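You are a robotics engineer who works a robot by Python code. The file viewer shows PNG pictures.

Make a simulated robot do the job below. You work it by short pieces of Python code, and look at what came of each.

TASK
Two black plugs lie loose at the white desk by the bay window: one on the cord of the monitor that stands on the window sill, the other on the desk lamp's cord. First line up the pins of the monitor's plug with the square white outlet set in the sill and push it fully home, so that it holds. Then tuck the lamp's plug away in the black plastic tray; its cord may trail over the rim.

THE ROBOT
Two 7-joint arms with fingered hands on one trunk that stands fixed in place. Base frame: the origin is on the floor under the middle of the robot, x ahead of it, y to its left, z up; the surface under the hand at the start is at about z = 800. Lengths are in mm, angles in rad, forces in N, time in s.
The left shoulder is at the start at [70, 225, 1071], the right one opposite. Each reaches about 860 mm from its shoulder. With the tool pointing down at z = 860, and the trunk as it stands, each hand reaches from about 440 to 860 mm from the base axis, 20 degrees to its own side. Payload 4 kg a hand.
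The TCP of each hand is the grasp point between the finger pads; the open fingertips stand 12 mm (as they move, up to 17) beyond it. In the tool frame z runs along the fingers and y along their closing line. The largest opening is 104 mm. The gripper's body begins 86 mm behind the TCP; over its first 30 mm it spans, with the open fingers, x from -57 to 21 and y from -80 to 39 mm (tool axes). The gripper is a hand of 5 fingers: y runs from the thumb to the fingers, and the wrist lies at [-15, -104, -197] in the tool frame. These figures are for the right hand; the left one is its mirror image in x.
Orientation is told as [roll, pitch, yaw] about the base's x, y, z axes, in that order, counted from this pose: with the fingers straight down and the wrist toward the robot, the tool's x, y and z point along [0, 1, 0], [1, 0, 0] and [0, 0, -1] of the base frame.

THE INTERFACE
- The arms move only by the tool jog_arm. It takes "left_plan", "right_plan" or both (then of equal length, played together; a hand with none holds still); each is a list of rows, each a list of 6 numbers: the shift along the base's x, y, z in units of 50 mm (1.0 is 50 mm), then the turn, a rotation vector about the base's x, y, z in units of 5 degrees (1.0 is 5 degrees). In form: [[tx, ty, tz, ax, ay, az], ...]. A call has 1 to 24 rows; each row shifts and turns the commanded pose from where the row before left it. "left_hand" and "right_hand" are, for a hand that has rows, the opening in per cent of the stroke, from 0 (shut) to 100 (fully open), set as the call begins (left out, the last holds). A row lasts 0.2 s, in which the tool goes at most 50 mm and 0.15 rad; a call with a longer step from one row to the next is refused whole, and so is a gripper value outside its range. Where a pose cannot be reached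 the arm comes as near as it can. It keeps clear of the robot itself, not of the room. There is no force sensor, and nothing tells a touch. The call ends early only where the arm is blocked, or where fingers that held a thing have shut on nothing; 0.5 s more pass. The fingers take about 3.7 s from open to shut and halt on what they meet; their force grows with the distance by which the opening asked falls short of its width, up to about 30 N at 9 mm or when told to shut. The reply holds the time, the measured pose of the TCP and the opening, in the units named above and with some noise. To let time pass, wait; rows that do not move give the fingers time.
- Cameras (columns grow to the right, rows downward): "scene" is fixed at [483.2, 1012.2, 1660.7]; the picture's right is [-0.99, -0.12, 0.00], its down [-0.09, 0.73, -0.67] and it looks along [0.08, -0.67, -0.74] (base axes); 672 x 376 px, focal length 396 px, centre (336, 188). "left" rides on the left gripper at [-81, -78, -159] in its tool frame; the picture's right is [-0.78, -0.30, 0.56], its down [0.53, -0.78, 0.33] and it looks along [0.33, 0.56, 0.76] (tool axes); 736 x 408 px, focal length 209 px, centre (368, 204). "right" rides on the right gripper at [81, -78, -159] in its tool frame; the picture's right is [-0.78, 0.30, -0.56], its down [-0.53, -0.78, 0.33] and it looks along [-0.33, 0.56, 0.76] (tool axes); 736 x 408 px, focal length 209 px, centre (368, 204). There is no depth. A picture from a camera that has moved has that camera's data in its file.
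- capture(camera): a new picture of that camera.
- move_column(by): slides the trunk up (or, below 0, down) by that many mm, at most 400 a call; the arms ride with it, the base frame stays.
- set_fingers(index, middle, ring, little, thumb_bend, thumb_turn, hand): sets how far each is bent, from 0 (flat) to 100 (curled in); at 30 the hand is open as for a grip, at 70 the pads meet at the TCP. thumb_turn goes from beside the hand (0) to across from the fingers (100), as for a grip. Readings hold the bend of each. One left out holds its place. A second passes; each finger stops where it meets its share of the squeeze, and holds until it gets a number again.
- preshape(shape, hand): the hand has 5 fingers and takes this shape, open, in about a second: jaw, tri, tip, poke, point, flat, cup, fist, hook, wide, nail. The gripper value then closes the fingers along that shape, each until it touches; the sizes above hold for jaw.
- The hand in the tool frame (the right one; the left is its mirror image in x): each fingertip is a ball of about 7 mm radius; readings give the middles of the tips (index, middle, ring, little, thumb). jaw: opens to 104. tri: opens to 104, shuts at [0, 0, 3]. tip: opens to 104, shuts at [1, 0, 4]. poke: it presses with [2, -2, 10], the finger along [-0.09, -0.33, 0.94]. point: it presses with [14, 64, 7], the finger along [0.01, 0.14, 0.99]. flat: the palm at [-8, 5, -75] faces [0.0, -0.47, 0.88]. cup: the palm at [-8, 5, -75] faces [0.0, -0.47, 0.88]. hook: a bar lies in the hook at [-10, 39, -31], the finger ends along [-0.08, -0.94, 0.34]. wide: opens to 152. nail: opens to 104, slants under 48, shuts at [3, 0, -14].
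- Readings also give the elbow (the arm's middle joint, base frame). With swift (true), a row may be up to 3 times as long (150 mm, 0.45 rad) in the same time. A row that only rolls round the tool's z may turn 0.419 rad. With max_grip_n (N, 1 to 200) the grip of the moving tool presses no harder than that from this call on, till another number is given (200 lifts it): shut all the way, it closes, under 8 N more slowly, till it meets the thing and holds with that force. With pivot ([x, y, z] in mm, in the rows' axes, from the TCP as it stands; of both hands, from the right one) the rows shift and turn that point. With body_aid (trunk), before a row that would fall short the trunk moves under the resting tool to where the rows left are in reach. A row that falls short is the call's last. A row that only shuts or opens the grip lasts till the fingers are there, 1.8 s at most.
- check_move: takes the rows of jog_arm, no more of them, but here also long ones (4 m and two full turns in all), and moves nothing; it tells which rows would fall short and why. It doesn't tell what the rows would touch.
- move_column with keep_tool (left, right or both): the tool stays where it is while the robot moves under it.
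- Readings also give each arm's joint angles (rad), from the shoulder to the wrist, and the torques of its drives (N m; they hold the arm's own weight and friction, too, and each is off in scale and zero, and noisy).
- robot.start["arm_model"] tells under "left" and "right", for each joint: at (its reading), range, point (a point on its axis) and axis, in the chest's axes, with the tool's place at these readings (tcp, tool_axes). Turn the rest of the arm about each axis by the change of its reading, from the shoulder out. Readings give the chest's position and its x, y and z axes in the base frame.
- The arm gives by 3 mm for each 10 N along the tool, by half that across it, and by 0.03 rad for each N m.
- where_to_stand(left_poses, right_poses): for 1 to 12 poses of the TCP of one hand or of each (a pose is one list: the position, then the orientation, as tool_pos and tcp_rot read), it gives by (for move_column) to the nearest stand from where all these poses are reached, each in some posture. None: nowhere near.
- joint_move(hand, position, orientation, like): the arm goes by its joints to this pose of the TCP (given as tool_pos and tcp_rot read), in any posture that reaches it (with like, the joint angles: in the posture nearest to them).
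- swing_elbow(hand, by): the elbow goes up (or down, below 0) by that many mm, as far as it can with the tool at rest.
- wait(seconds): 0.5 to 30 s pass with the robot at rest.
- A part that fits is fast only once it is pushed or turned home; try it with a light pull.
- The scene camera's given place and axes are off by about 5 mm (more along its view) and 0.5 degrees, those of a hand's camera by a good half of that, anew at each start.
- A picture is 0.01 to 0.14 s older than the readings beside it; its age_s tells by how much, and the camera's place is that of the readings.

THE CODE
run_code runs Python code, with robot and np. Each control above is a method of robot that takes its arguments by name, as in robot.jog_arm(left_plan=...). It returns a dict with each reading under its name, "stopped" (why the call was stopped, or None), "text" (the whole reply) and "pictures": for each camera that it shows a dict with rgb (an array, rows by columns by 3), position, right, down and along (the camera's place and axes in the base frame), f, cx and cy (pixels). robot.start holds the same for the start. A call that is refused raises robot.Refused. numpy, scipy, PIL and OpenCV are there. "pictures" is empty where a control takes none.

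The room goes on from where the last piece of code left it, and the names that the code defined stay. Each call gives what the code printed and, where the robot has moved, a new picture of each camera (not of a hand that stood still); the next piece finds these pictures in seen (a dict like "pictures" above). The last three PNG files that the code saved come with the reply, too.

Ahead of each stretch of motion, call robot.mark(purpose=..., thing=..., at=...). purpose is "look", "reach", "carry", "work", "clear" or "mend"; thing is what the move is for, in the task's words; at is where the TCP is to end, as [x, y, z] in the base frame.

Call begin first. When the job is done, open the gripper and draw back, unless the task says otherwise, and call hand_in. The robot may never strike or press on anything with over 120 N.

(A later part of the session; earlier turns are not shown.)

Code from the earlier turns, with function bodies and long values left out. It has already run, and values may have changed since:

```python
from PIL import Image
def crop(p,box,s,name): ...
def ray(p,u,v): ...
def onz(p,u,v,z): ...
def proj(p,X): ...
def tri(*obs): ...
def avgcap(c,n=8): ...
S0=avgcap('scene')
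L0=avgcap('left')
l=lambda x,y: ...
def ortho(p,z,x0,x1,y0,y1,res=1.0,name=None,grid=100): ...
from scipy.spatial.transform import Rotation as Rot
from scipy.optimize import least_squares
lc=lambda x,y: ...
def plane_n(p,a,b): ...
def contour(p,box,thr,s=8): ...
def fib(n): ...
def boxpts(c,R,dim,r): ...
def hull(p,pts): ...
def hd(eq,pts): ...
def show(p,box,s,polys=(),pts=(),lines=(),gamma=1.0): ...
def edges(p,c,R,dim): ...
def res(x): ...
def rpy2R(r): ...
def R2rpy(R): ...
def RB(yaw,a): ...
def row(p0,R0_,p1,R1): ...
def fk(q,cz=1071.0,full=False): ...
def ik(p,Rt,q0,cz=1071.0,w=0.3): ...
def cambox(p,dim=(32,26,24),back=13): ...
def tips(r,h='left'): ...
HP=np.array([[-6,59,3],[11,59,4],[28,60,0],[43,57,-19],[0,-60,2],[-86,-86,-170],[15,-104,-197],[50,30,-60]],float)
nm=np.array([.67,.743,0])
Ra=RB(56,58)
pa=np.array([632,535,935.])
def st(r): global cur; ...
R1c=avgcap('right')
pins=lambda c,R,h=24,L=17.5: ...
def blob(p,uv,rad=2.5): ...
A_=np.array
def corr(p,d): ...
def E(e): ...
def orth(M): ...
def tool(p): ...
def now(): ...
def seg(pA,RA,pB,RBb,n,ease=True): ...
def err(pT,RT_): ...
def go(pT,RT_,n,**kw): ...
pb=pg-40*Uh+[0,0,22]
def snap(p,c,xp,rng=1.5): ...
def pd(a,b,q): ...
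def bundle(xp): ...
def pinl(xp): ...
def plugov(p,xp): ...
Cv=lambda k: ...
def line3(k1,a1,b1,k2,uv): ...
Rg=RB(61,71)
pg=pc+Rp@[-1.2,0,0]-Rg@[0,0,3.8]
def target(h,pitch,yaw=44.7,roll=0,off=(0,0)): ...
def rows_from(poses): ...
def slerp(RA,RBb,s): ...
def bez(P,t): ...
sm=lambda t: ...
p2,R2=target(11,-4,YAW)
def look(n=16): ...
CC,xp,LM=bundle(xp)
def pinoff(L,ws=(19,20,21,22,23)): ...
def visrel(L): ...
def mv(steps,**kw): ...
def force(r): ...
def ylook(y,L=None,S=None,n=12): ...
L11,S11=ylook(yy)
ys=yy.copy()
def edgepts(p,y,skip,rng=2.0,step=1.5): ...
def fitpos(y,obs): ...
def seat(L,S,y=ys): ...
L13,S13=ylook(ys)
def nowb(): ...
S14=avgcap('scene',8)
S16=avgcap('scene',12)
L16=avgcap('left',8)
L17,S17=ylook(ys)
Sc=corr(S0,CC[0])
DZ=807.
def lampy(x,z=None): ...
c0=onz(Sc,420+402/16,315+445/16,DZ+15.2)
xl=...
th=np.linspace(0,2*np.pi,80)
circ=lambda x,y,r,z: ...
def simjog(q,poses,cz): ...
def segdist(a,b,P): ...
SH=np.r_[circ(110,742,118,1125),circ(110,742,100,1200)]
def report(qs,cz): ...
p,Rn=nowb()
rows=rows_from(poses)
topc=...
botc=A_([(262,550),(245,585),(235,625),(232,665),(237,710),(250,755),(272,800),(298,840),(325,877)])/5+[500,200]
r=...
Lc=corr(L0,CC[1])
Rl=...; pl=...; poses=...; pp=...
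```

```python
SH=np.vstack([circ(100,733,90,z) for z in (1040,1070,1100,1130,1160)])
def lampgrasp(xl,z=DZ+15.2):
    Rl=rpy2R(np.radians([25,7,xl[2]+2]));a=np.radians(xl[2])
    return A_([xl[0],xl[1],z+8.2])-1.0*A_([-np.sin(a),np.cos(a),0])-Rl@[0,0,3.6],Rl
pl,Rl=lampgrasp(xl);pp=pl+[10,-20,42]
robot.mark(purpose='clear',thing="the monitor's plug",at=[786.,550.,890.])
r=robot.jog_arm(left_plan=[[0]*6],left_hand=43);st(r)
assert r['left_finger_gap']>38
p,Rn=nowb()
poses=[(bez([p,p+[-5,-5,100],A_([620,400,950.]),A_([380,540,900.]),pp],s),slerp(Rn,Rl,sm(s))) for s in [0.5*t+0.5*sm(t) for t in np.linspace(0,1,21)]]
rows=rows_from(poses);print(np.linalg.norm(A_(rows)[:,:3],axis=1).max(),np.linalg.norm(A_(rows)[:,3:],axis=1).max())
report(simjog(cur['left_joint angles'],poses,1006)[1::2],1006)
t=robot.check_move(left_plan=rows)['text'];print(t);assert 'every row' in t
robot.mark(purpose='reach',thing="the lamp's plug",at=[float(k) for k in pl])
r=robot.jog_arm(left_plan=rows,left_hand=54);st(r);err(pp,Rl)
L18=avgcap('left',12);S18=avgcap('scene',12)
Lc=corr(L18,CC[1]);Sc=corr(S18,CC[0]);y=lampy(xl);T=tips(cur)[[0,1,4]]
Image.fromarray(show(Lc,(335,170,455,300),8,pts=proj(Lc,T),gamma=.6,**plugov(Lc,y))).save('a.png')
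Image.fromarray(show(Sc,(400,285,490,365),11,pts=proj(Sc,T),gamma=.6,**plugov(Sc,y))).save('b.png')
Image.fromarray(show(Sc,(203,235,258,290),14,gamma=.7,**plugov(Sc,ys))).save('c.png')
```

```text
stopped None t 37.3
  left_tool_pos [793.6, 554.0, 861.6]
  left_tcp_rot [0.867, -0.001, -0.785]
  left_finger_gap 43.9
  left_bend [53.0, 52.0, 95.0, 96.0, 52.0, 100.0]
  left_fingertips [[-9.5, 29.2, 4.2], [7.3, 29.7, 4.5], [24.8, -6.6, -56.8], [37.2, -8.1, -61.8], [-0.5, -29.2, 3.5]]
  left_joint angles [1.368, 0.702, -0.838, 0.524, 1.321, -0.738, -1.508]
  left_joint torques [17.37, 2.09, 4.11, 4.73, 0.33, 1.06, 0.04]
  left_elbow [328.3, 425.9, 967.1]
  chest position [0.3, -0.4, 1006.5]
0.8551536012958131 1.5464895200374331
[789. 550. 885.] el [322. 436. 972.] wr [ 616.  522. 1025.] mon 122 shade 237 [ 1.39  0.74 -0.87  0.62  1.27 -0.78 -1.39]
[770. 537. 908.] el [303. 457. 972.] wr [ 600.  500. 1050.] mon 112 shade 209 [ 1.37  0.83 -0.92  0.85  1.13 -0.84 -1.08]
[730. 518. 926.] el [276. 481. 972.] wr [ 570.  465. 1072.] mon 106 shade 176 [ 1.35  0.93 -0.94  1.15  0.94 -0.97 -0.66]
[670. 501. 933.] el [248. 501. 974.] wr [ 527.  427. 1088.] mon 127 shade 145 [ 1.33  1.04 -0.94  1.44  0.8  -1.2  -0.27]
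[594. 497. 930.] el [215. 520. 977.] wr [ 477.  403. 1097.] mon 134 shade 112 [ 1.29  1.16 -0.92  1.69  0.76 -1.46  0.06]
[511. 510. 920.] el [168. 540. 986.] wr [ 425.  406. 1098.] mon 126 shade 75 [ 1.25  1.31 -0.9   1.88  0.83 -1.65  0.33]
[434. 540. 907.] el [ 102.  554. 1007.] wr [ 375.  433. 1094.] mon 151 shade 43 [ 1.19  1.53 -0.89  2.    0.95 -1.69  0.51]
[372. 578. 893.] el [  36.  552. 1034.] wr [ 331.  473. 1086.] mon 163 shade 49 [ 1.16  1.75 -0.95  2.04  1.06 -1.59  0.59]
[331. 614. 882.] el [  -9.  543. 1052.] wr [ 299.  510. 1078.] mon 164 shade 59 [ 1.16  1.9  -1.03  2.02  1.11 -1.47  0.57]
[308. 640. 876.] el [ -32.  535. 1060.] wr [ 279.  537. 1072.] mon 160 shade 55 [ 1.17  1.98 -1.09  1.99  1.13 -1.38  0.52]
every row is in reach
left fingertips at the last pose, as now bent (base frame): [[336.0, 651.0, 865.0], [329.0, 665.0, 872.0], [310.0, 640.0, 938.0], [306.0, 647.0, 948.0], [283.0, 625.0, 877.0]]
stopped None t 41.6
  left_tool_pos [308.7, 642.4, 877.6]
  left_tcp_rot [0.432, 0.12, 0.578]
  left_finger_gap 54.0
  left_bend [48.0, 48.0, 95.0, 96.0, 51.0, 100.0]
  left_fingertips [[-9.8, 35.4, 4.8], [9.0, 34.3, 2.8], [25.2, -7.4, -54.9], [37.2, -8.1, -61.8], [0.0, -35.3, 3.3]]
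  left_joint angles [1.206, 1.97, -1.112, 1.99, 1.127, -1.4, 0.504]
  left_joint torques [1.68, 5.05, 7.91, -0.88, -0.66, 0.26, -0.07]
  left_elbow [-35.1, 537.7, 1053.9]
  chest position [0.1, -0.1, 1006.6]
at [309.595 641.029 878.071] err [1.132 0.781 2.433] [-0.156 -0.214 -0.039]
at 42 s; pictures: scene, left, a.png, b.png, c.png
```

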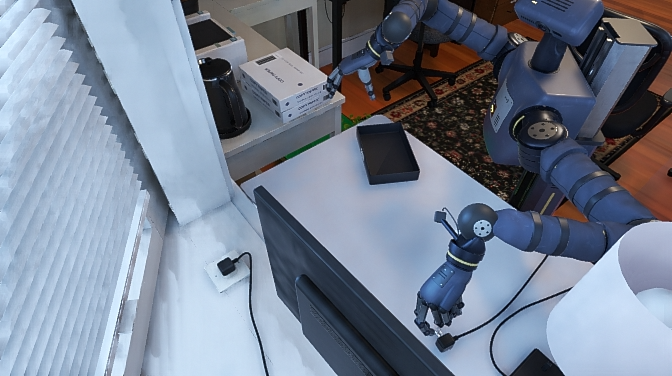

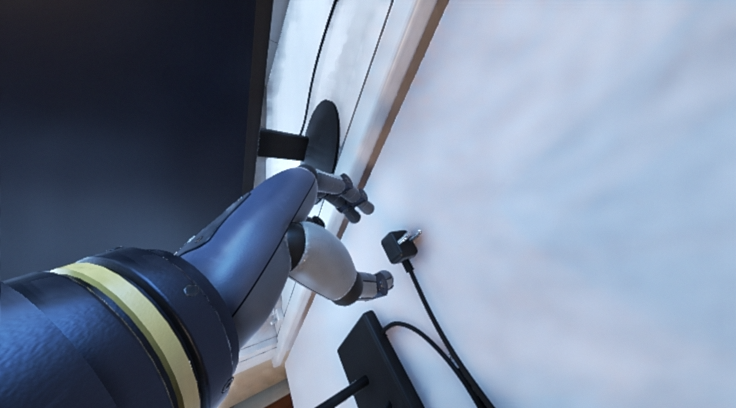

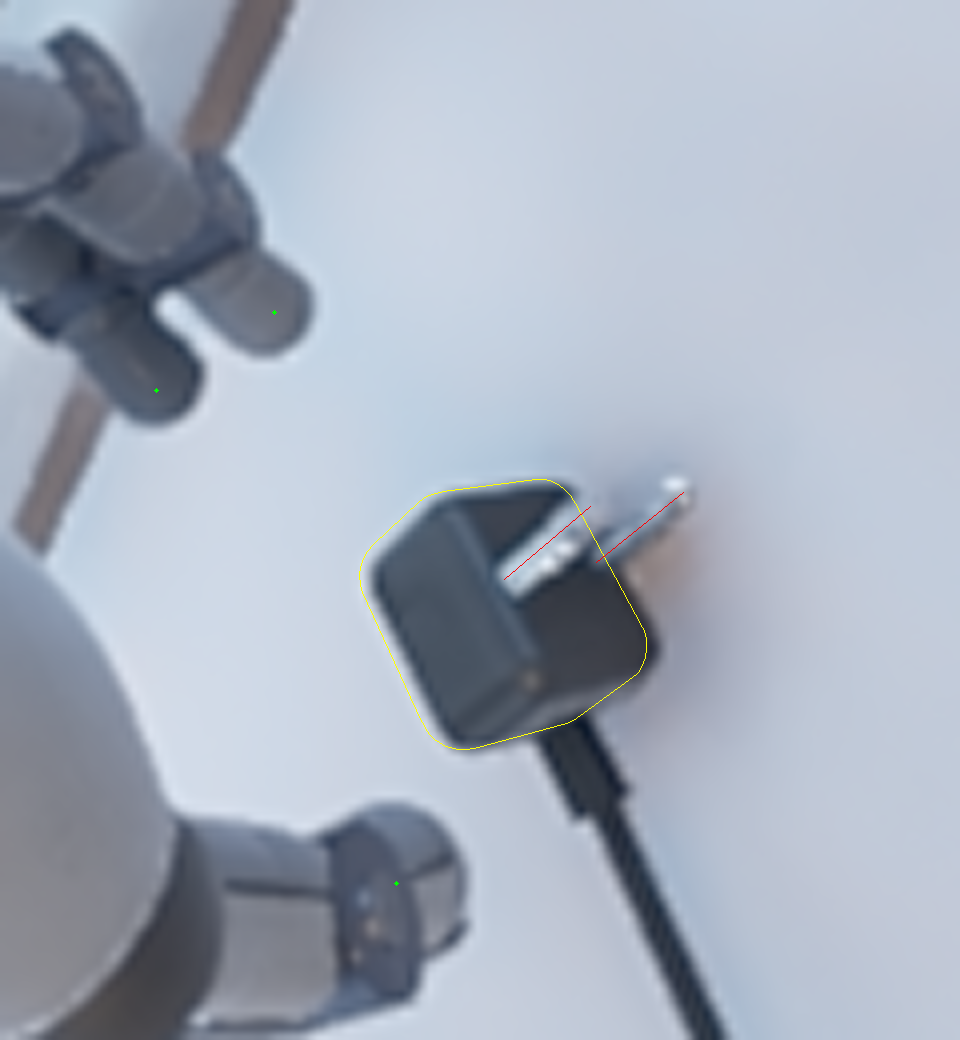

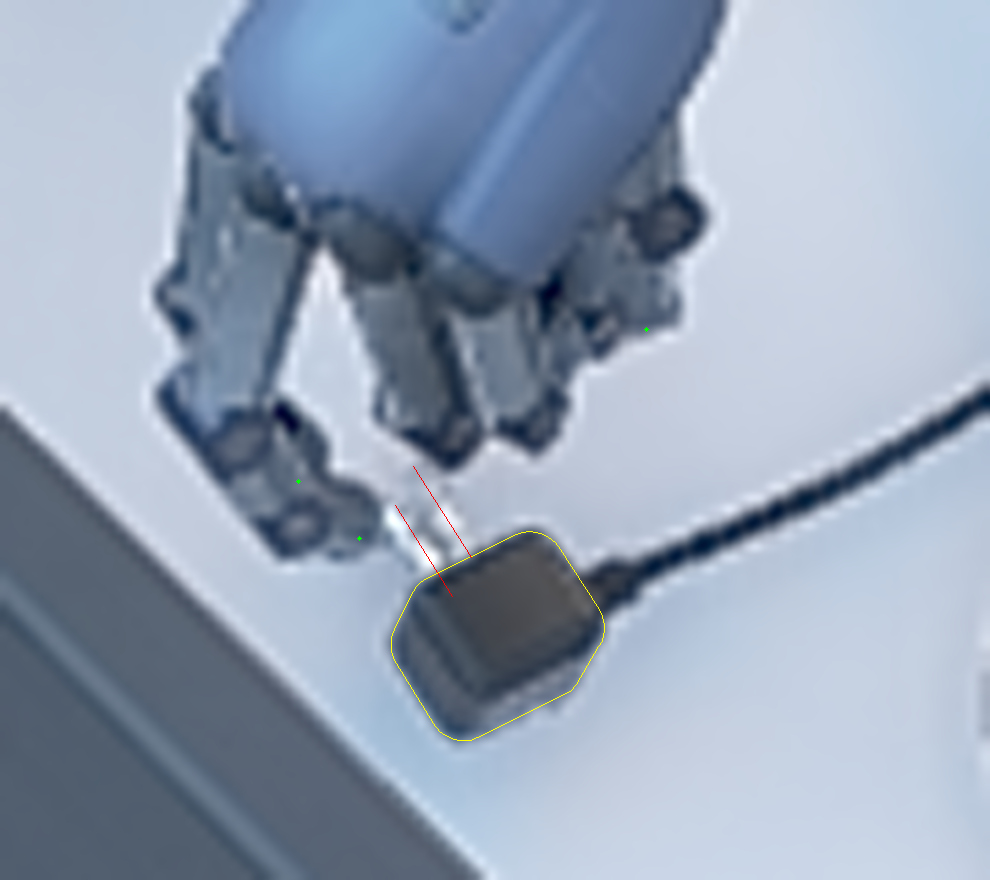

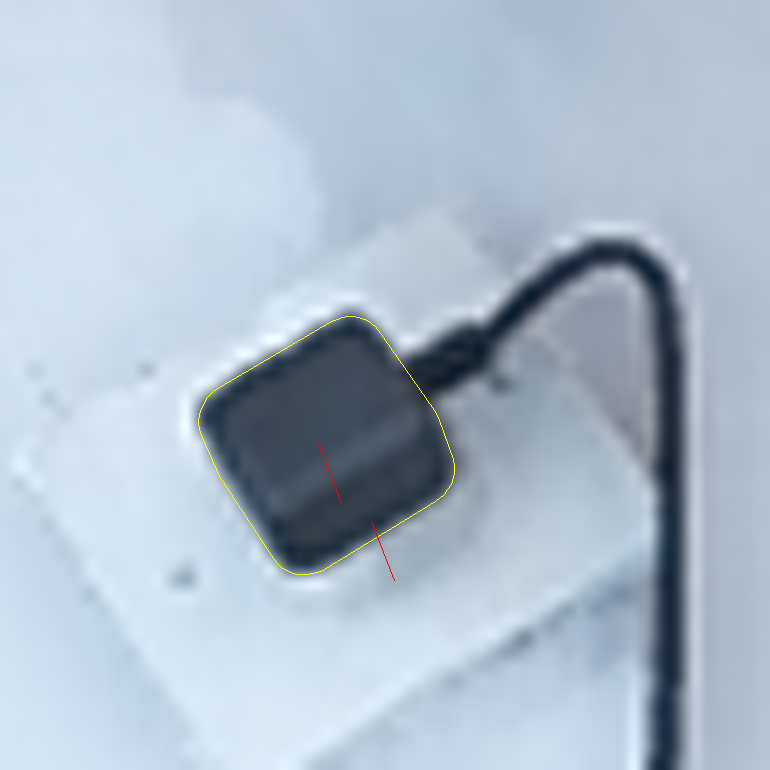

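```python
z0=lambda c:np.zeros(len(c),bool)
x4=np.r_[xl,DZ+15.2];Sc0=corr(S0,CC[0])
for it in range(2):
    y=lampy(x4,x4[3]);ob=[(Lc,edgepts(Lc,y,z0,2.5,1.5)),(Sc0,edgepts(Sc0,y,z0,1.5,1))]
    def f(x):y=lampy(x,x[3]);P=boxpts(y[:3],E(y[3:6]),y[6:9],y[9]);return np.concatenate([hd(hull(p,P)[1],c)/.4 for p,c in ob])
    x4=least_squares(f,x4,loss='cauchy').x
print(x4);yl=lampy(x4,x4[3])
assert np.linalg.norm(x4[:2]-xl[:2])<4 and abs(x4[3]-822)<4
pl,Rl=lampgrasp(x4,x4[3]);p,Rn=nowb()
robot.mark(purpose='reach',thing="the lamp's plug",at=[float(k) for k in pl])
poses=[(bez([p,pl+[0,0,24],pl],s),slerp(Rn,Rl,s)) for s in [0.5*t+0.5*sm(t) for t in np.linspace(0,1,6)]]
r=robot.jog_arm(left_plan=rows_from(poses),left_hand=47);st(r);err(pl,Rl)
def llook(y):
    L=avgcap('left',8);S=avgcap('scene',8);Lc=corr(L,CC[1]);Sc=corr(S,CC[0]);p,Rn=nowb();T=A_(cur['left_fingertips'])[[0,1,4]]@Rn.T+p
    print((T-y[:3])@E(y[3:6]))
    Image.fromarray(show(Lc,(325,175,445,305),8,pts=proj(Lc,T),gamma=.6,**plugov(Lc,y))).save('a.png')
    u,v=proj(Sc,y[:3]).astype(int);Image.fromarray(show(Sc,(u-40,v-45,u+40,min(376,v+30)),11,pts=proj(Sc,T),gamma=.6,**plugov(Sc,y))).save('b.png')
    return L,S
L19,S19=llook(yl)
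```

```text
[296.122 661.304  32.68  820.614]
stopped None t 43.0
  left_tool_pos [299.0, 658.1, 831.2]
  left_tcp_rot [0.438, 0.12, 0.611]
  left_finger_gap 48.7
  left_bend [51.0, 52.0, 95.0, 96.0, 51.0, 100.0]
  left_fingertips [[-7.9, 31.6, 3.6], [8.7, 31.5, 4.1], [25.2, -7.4, -54.9], [36.7, -8.3, -61.4], [0.3, -31.3, 2.3]]
  left_joint angles [1.169, 1.995, -1.253, 1.972, 1.058, -1.253, 0.576]
  left_joint torques [0.93, 6.19, 7.48, -0.97, -0.6, 0.35, -0.1]
  left_elbow [-39.0, 534.9, 1057.7]
  chest position [0.3, -0.3, 1006.6]
at [297.884 659.573 831.505] err [ 0.029  0.136 -0.547] [0.233 0.022 0.204]
[[ 31.254  -0.11   -7.804]
 [ 31.355  -6.691   7.444]
 [-30.853 -12.285  -3.35 ]]
at 43 s; pictures: scene, left, a.png, b.png
```

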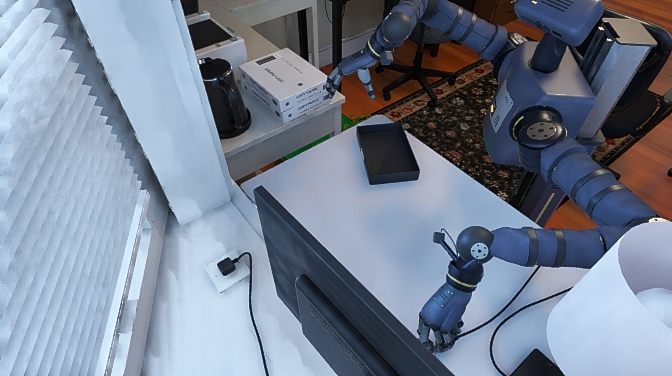

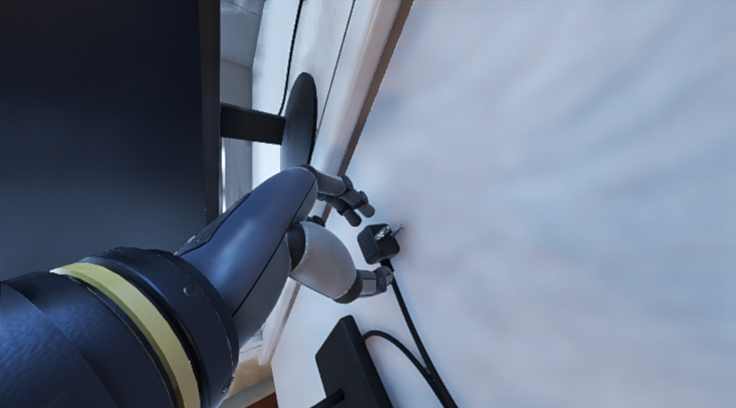

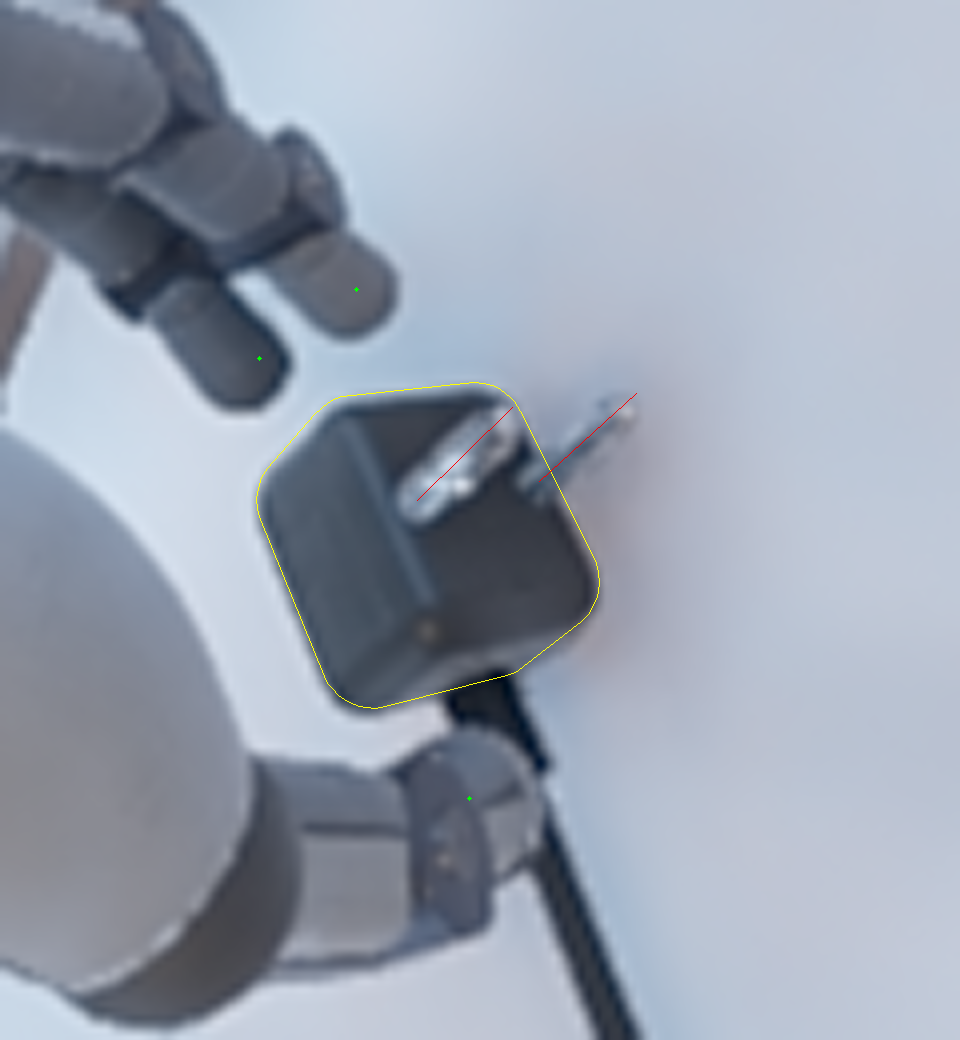

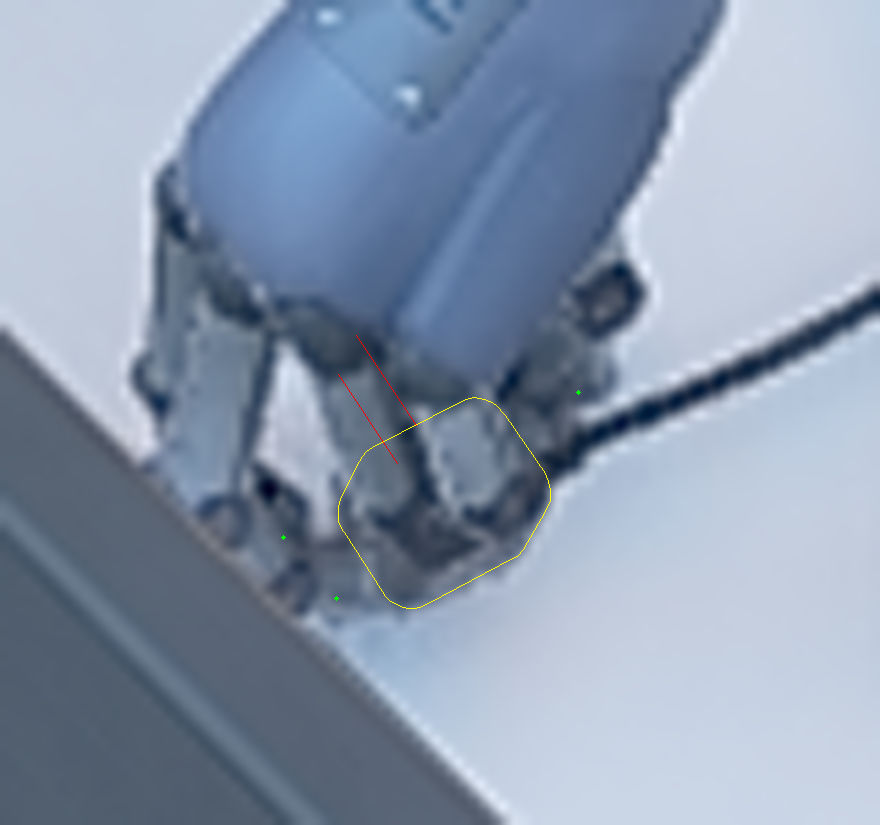

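```python
r=robot.jog_arm(left_plan=[[0,0,-0.012,0,0,0]]+[[0]*6]*3,left_hand=0,max_grip_n=15);st(r)
L20,S20=llook(yl)
Sc=corr(S20,CC[0]);R20=avgcap('right',6);Rc=corr(R20,CC[2])
Image.fromarray(show(Sc,(340,110,440,200),9,gamma=.5)).save('c.png')
print([onz(Sc,u,v,840).round() for u,v in ((357,126),(401,122),(420,172),(368,177))])
print(tri((Sc,368,177),(corr(R1c,CC[2]),152,272)),tri((Sc,357,126),(corr(R1c,CC[2]),338,294)))
p,Rn=nowb();Hc2=(yl[:3]-p)@Rn;HR2=Rn.T@E(yl[3:6])
Rd=E([0,0,-52])@Rl;cd=A_([436,112,x4[3]+3]);pd_=cd-Rd@Hc2;ph=pd_+[0,0,12]
poses=[(bez([p,p+[15,-25,70],A_([390,400,890.]),ph+[-10,45,125],ph],s),slerp(Rn,Rd,sm(s))) for s in [0.5*t+0.5*sm(t) for t in np.linspace(0,1,21)]]
rows=rows_from(poses);print(np.linalg.norm(A_(rows)[:,:3],axis=1).max(),np.linalg.norm(A_(rows)[:,3:],axis=1).max())
report(simjog(cur['left_joint angles'],poses,1006),1006)
print(robot.check_move(left_plan=rows)['text'])
print('cam end',ph+Rd@[-86,-86,-170],'right tips',tips(cur,'right').round(),cur['right_elbow'])
```

```text
stopped None t 45.2
  left_tool_pos [298.8, 658.2, 831.5]
  left_tcp_rot [0.438, 0.12, 0.611]
  left_finger_gap 27.8
  left_bend [59.0, 60.0, 100.0, 100.0, 57.0, 100.0]
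  left_fingertips [[-8.1, 19.9, 3.7], [8.8, 20.1, 3.9], [25.1, -6.0, -64.1], [36.6, -7.4, -69.4], [-0.4, -23.5, 3.3]]
  left_joint angles [1.169, 1.997, -1.253, 1.972, 1.058, -1.253, 0.576]
  left_joint torques [1.55, 5.89, 7.59, -1.03, -0.55, 0.24, -0.08]
  left_elbow [-35.5, 533.5, 1058.2]
  chest position [0.2, -0.3, 1006.6]
[[ 19.446  -1.664  -8.017]
 [ 19.886  -8.612   7.386]
 [-23.442 -10.45   -2.874]]
[array([542.,  -6., 840.]), array([401., -44., 840.]), array([343., 180., 840.]), array([491., 218., 840.])]
(array([484.997, 214.971, 836.731]), [array([2. , 0.2]), array([ 4.4, -4.9])]) (array([539.878,  -1.634, 843.013]), [array([0.5, 0.2]), array([ 0.7, -1.1])])
0.9701389511705448 0.9714944963652711
[300. 655. 839.] el [ -36.  534. 1058.] wr [ 273.  550. 1035.] mon 155 shade 50 [ 1.17  1.99 -1.23  1.98  1.07 -1.28  0.57]
[303. 648. 847.] el [ -35.  534. 1057.] wr [ 275.  543. 1043.] mon 158 shade 53 [ 1.18  1.99 -1.2   2.    1.08 -1.31  0.56]
[308. 635. 856.] el [ -32.  535. 1056.] wr [ 278.  532. 1052.] mon 164 shade 58 [ 1.18  1.98 -1.16  2.02  1.09 -1.35  0.56]
[314. 618. 865.] el [ -28.  537. 1055.] wr [ 282.  515. 1061.] mon 172 shade 64 [ 1.19  1.96 -1.13  2.06  1.1  -1.4   0.57]
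[322. 594. 873.] el [ -21.  539. 1052.] wr [ 286.  492. 1069.] mon 184 shade 69 [ 1.2   1.94 -1.09  2.12  1.11 -1.45  0.58]
[332. 563. 881.] el [  -9.  543. 1048.] wr [ 290.  464. 1077.] mon 200 shade 70 [ 1.2   1.89 -1.04  2.18  1.12 -1.51  0.6 ]
[342. 527. 888.] el [   9.  548. 1041.] wr [ 294.  431. 1084.] mon 220 shade 64 [ 1.21  1.83 -0.99  2.24  1.14 -1.59  0.63]
[353. 486. 895.] el [  38.  553. 1030.] wr [ 298.  394. 1091.] mon 243 shade 49 [ 1.23  1.73 -0.93  2.31  1.15 -1.68  0.66]
[365. 442. 901.] el [  80.  555. 1016.] wr [ 303.  354. 1098.] mon 268 shade 40 [ 1.25  1.6  -0.88  2.36  1.16 -1.8   0.7 ]
[377. 395. 907.] el [ 133.  549. 1001.] wr [ 307.  313. 1103.] mon 296 shade 52 [ 1.28  1.43 -0.86  2.4   1.17 -1.92  0.74]
[388. 348. 911.] el [189. 533. 990.] wr [ 311.  272. 1107.] mon 327 shade 87 [ 1.33  1.25 -0.87  2.41  1.17 -2.03  0.8 ]
[398. 302. 913.] el [240. 507. 984.] wr [ 316.  233. 1110.] mon 363 shade 132 [ 1.37  1.07 -0.9   2.41  1.16 -2.11  0.85]
[407. 260. 914.] el [282. 477. 982.] wr [ 320.  197. 1110.] mon 400 shade 179 [ 1.4   0.92 -0.94  2.39  1.15 -2.15  0.89]
[414. 221. 911.] el [313. 448. 981.] wr [ 323.  164. 1108.] mon 436 shade 220 [ 1.42  0.79 -0.99  2.37  1.13 -2.17  0.92]
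[421. 188. 906.] el [334. 421. 979.] wr [ 327.  136. 1103.] mon 467 shade 254 [ 1.43  0.69 -1.04  2.34  1.09 -2.17  0.93]
[426. 161. 898.] el [349. 400. 976.] wr [ 330.  113. 1094.] mon 494 shade 278 [ 1.43  0.61 -1.08  2.31  1.05 -2.16  0.94]
[429. 140. 887.] el [358. 384. 970.] wr [ 332.   95. 1083.] mon 514 shade 294 [ 1.42  0.56 -1.12  2.29  1.01 -2.14  0.95]
[432. 125. 874.] el [363. 372. 964.] wr [ 334.   82. 1070.] mon 529 shade 304 [ 1.4   0.52 -1.16  2.27  0.97 -2.12  0.96]
[434. 115. 860.] el [365. 365. 957.] wr [ 336.   73. 1056.] mon 539 shade 311 [ 1.38  0.5  -1.2   2.26  0.93 -2.1   0.97]
[435. 109. 846.] el [365. 362. 950.] wr [ 337.   67. 1043.] mon 545 shade 314 [ 1.36  0.48 -1.23  2.25  0.89 -2.08  0.98]
every row is in reach
left fingertips at the last pose, as now bent (base frame): [[451.0, 98.0, 835.0], [457.0, 113.0, 842.0], [436.0, 104.0, 913.0], [439.0, 111.0, 923.0], [412.0, 117.0, 845.0]]
cam end [322.926 -12.75  973.74 ] right tips [[ 614.   75. 1004.]
 [ 614.   58. 1003.]
 [ 615.   41. 1007.]
 [ 613.   26. 1026.]
 [ 496.   69. 1005.]] [371.9, -238.4, 1138.1]
at 45 s; pictures: scene, left, a.png, b.png, c.png
```

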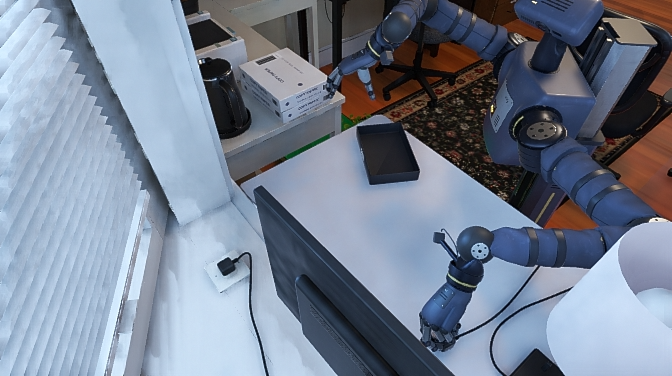

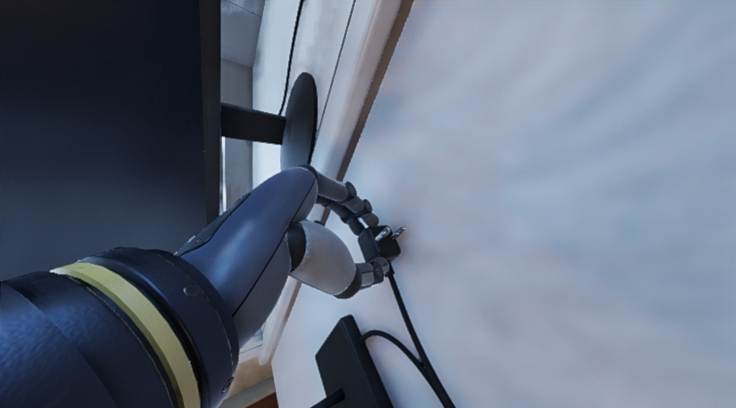

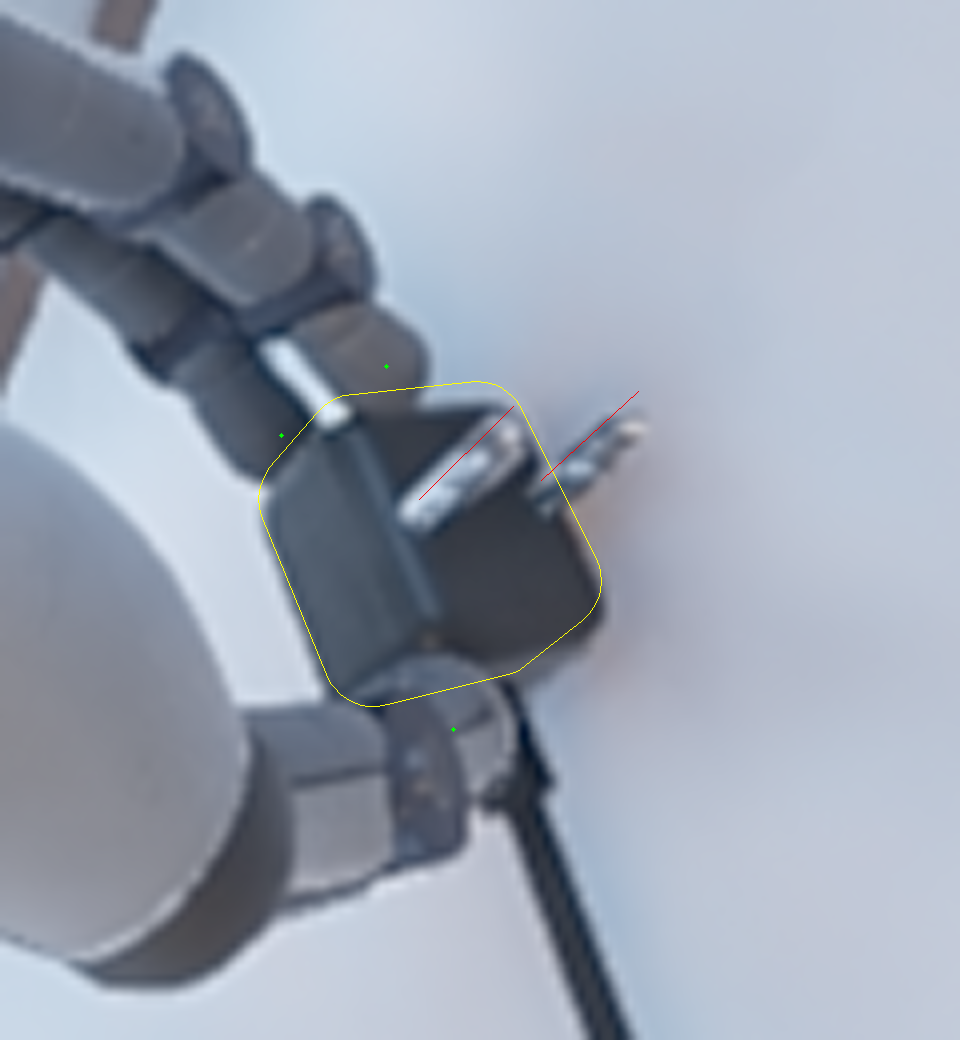

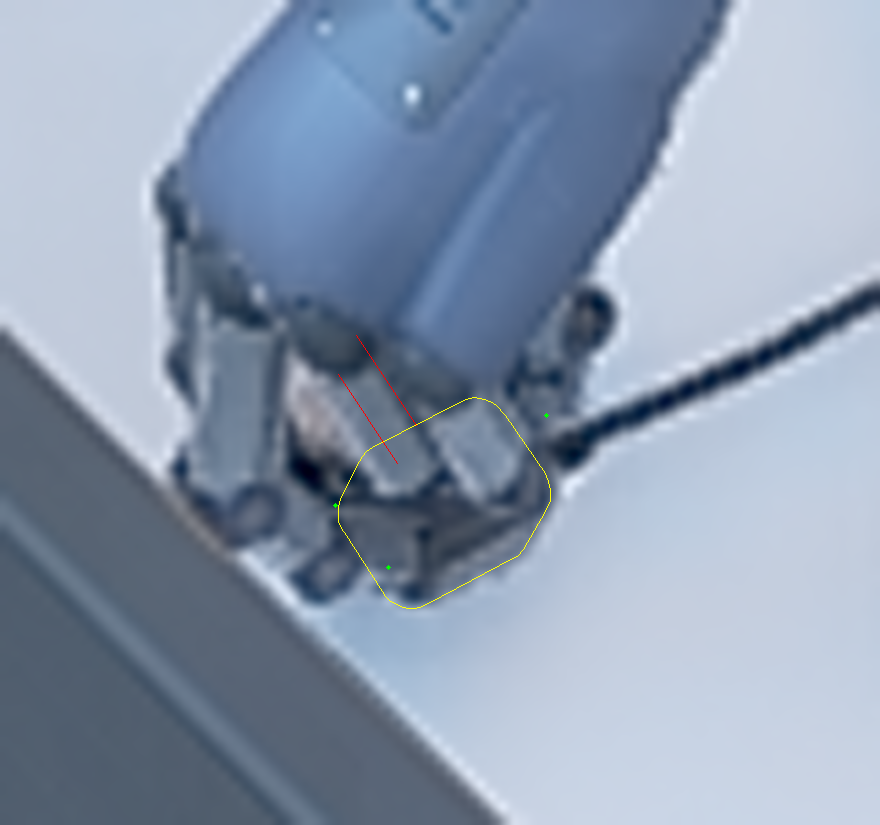

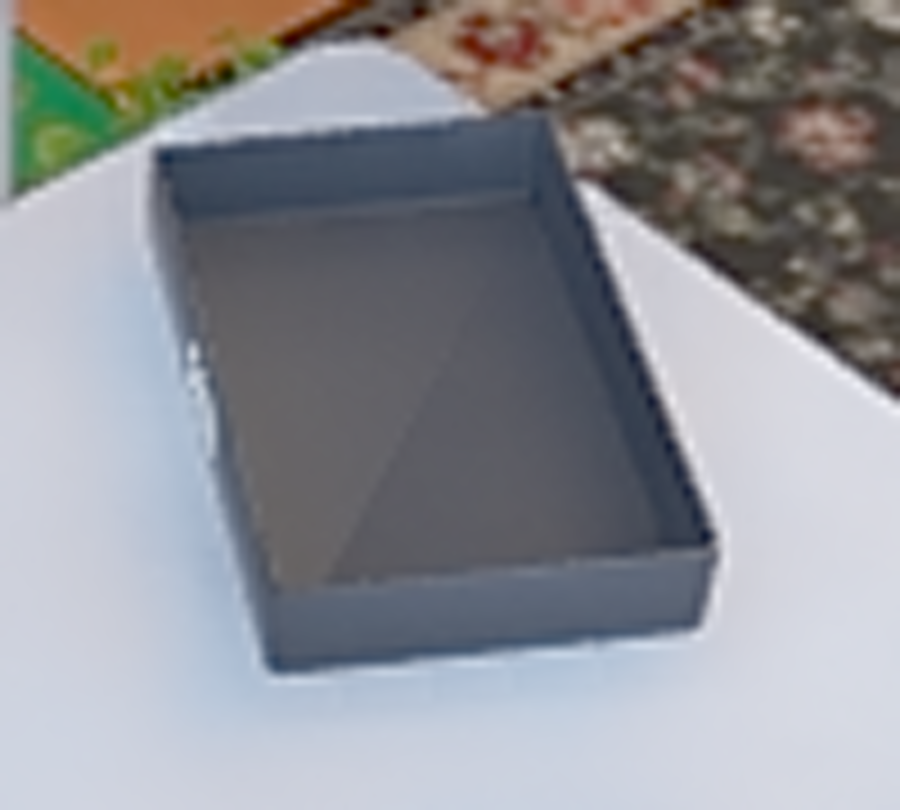

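```python
for z in (806,810,814):print(z,onz(Sc,340+186/9,110+221/9,z).round(),onz(Sc,340+528/9,110+192/9,z).round(),onz(Sc,340+272/9,110+673/9,z).round(),onz(Sc,340+700/9,110+627/9,z).round())
for z in (838,842):print(z,[onz(Sc,340+a/9,110+b/9,z).round() for a,b in ((157,150),(550,113),(272,588),(715,545))])
Rd=E([0,0,-55])@Rl;cd=A_([442,115,x4[3]+3]);pd_=cd-Rd@Hc2;ph=pd_+[0,0,10]
poses=[(bez([p,p+[20,-25,55],A_([420,400,860.]),ph+[-5,40,118],ph],s),slerp(Rn,Rd,sm(s))) for s in [0.5*t+0.5*sm(t) for t in np.linspace(0,1,21)]]
print(A_([k[0] for k in poses[11:]]).round())
rows=rows_from(poses);print(np.linalg.norm(A_(rows)[:,:3],axis=1).max())
t=robot.check_move(left_plan=rows)['text'];print(t);assert 'every row' in t
robot.mark(purpose='carry',thing="the lamp's plug to the black tray",at=[float(k) for k in pd_])
r=robot.jog_arm(left_plan=rows);st(r);err(ph,Rd)
p,Rn=nowb();y2=yl.copy();y2[:3]=p+Rn@Hc2;y2[3:6]=Rot.from_matrix(Rn@HR2).as_euler('xyz',degrees=True)
L21,S21=llook(y2)
```

```text
806 [528.  -6. 806.] [404. -38. 806.] [482. 216. 806.] [344. 178. 806.]
810 [528.  -1. 810.] [405. -33. 810.] [482. 220. 810.] [345. 182. 810.]
814 [528.   4. 814.] [405. -28. 814.] [482. 223. 814.] [346. 186. 814.]
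838 [array([540.,  -5., 838.]), array([400., -44., 838.]), array([485., 209., 838.]), array([344., 172., 838.])]
842 [array([540.,  -1., 842.]), array([401., -39., 842.]), array([485., 213., 842.]), array([345., 176., 842.])]
[[403. 348. 894.]
 [413. 302. 898.]
 [421. 259. 900.]
 [427. 221. 900.]
 [432. 189. 896.]
 [436. 162. 890.]
 [438. 142. 881.]
 [440. 127. 870.]
 [441. 118. 857.]
 [441. 112. 844.]]
0.9727877954506917
every row is in reach
left fingertips at the last pose, as now bent (base frame): [[457.0, 100.0, 833.0], [463.0, 114.0, 840.0], [442.0, 107.0, 911.0], [445.0, 114.0, 920.0], [419.0, 122.0, 843.0]]
stopped None t 49.7
  left_tool_pos [442.4, 111.9, 841.6]
  left_tcp_rot [0.434, 0.126, -0.355]
  left_finger_gap 27.9
  left_bend [60.0, 60.0, 100.0, 100.0, 58.0, 100.0]
  left_fingertips [[-9.4, 20.3, 3.6], [8.8, 20.1, 3.9], [24.7, -3.9, -65.8], [37.0, -6.2, -71.1], [1.4, -23.6, 2.7]]
  left_joint angles [1.735, 0.565, -1.613, 2.25, 1.087, -1.733, 1.115]
  left_joint torques [12.66, -0.31, 6.48, -1.06, -0.75, 0.02, -0.07]
  left_elbow [355.0, 385.7, 1051.9]
  chest position [1.3, 0.1, 1007.1]
at [442.251 113.815 842.673] err [ 1.09   1.67  -1.737] [-0.017  0.247  0.009]
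[[ 19.834  -1.157  -9.221]
 [ 19.886  -8.612   7.386]
 [-23.439 -11.763  -1.5  ]]
at 50 s; pictures: scene, left, a.png, b.png
```

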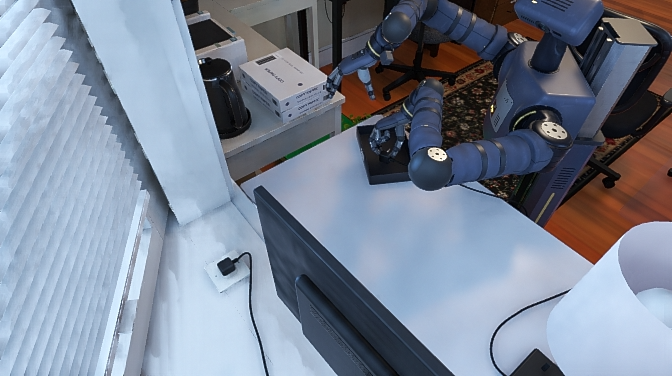

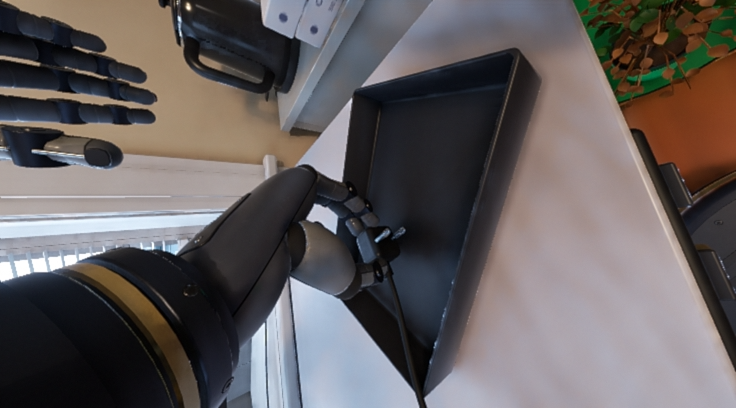

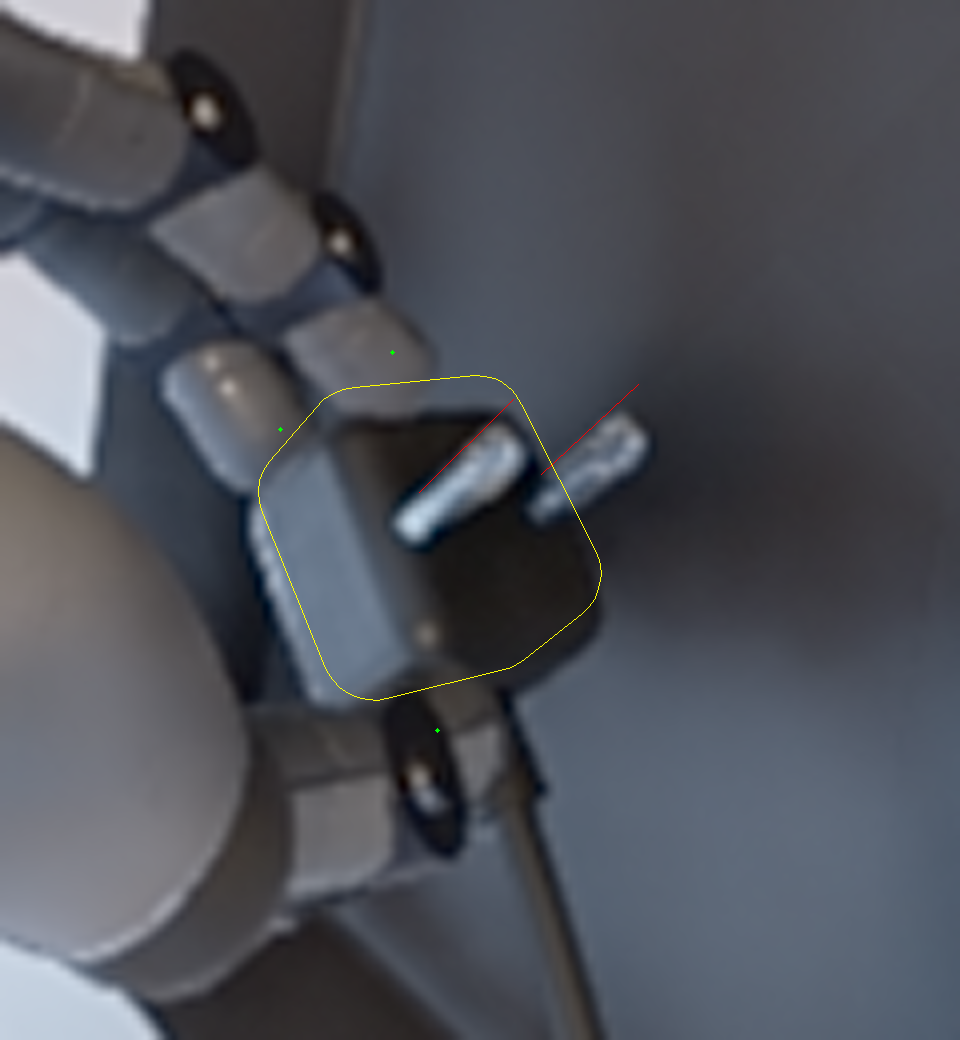

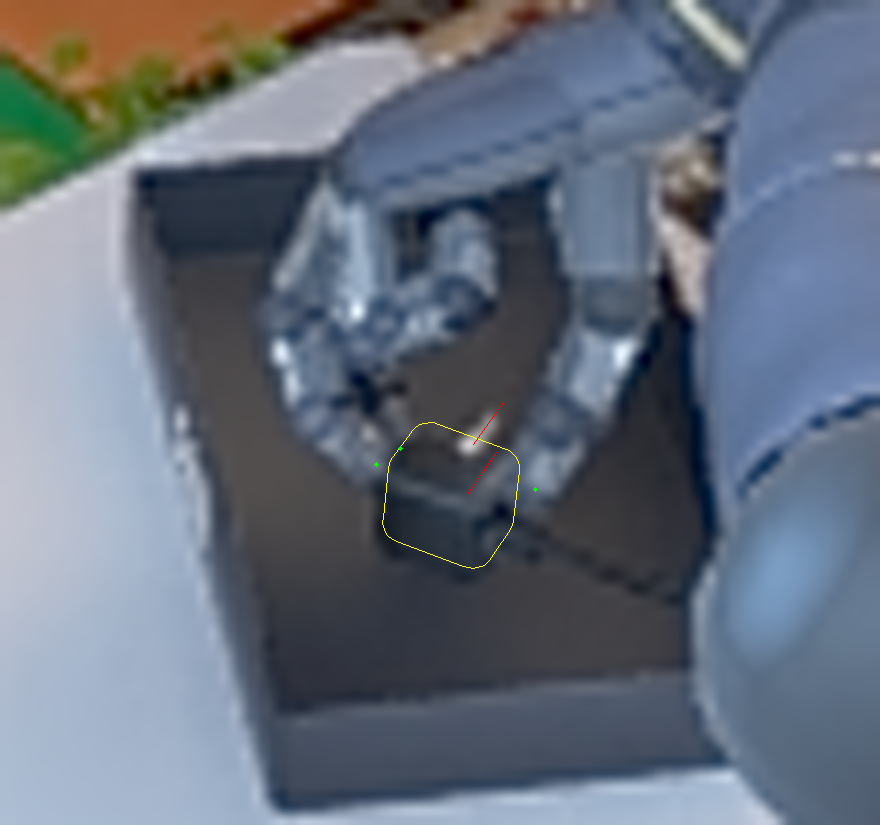

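```python
TQ0=A_(cur['left_joint torques'])
r=robot.jog_arm(left_plan=[[0,0,-k/50,0,0,0] for k in (4,3.5,2.5)]);st(r);force(r);err(pd_,Rd)
p,Rn=nowb();y2[:3]=p+Rn@Hc2;print(p)
L22,S22=llook(y2)
```

```text
stopped None t 50.9
  left_tool_pos [440.5, 112.3, 834.2]
  left_tcp_rot [0.434, 0.126, -0.357]
  left_finger_gap 28.1
  left_bend [60.0, 60.0, 100.0, 100.0, 58.0, 100.0]
  left_fingertips [[-8.9, 18.5, 3.9], [8.9, 20.0, 2.9], [24.7, -3.9, -65.8], [37.0, -6.2, -71.1], [1.4, -23.6, 2.7]]
  left_joint angles [1.716, 0.565, -1.627, 2.253, 1.061, -1.726, 1.124]
  left_joint torques [11.58, 0.18, 5.76, -0.23, -0.4, 0.35, 0.1]
  left_elbow [356.2, 388.1, 1051.0]
  chest position [1.0, 0.1, 1007.1]
fk [441.596 111.703 834.261] push force est [-0.7    1.93  -1.806]
at [440.401 113.595 835.883] err [-0.76   1.45   1.473] [-0.007  0.146 -0.012]
[440.832 112.533 834.681]
[[ 18.016  -1.332  -8.715]
 [ 19.899  -9.601   7.039]
 [-23.457 -11.726  -1.508]]
at 51 s; pictures: scene, left, a.png, b.png
```

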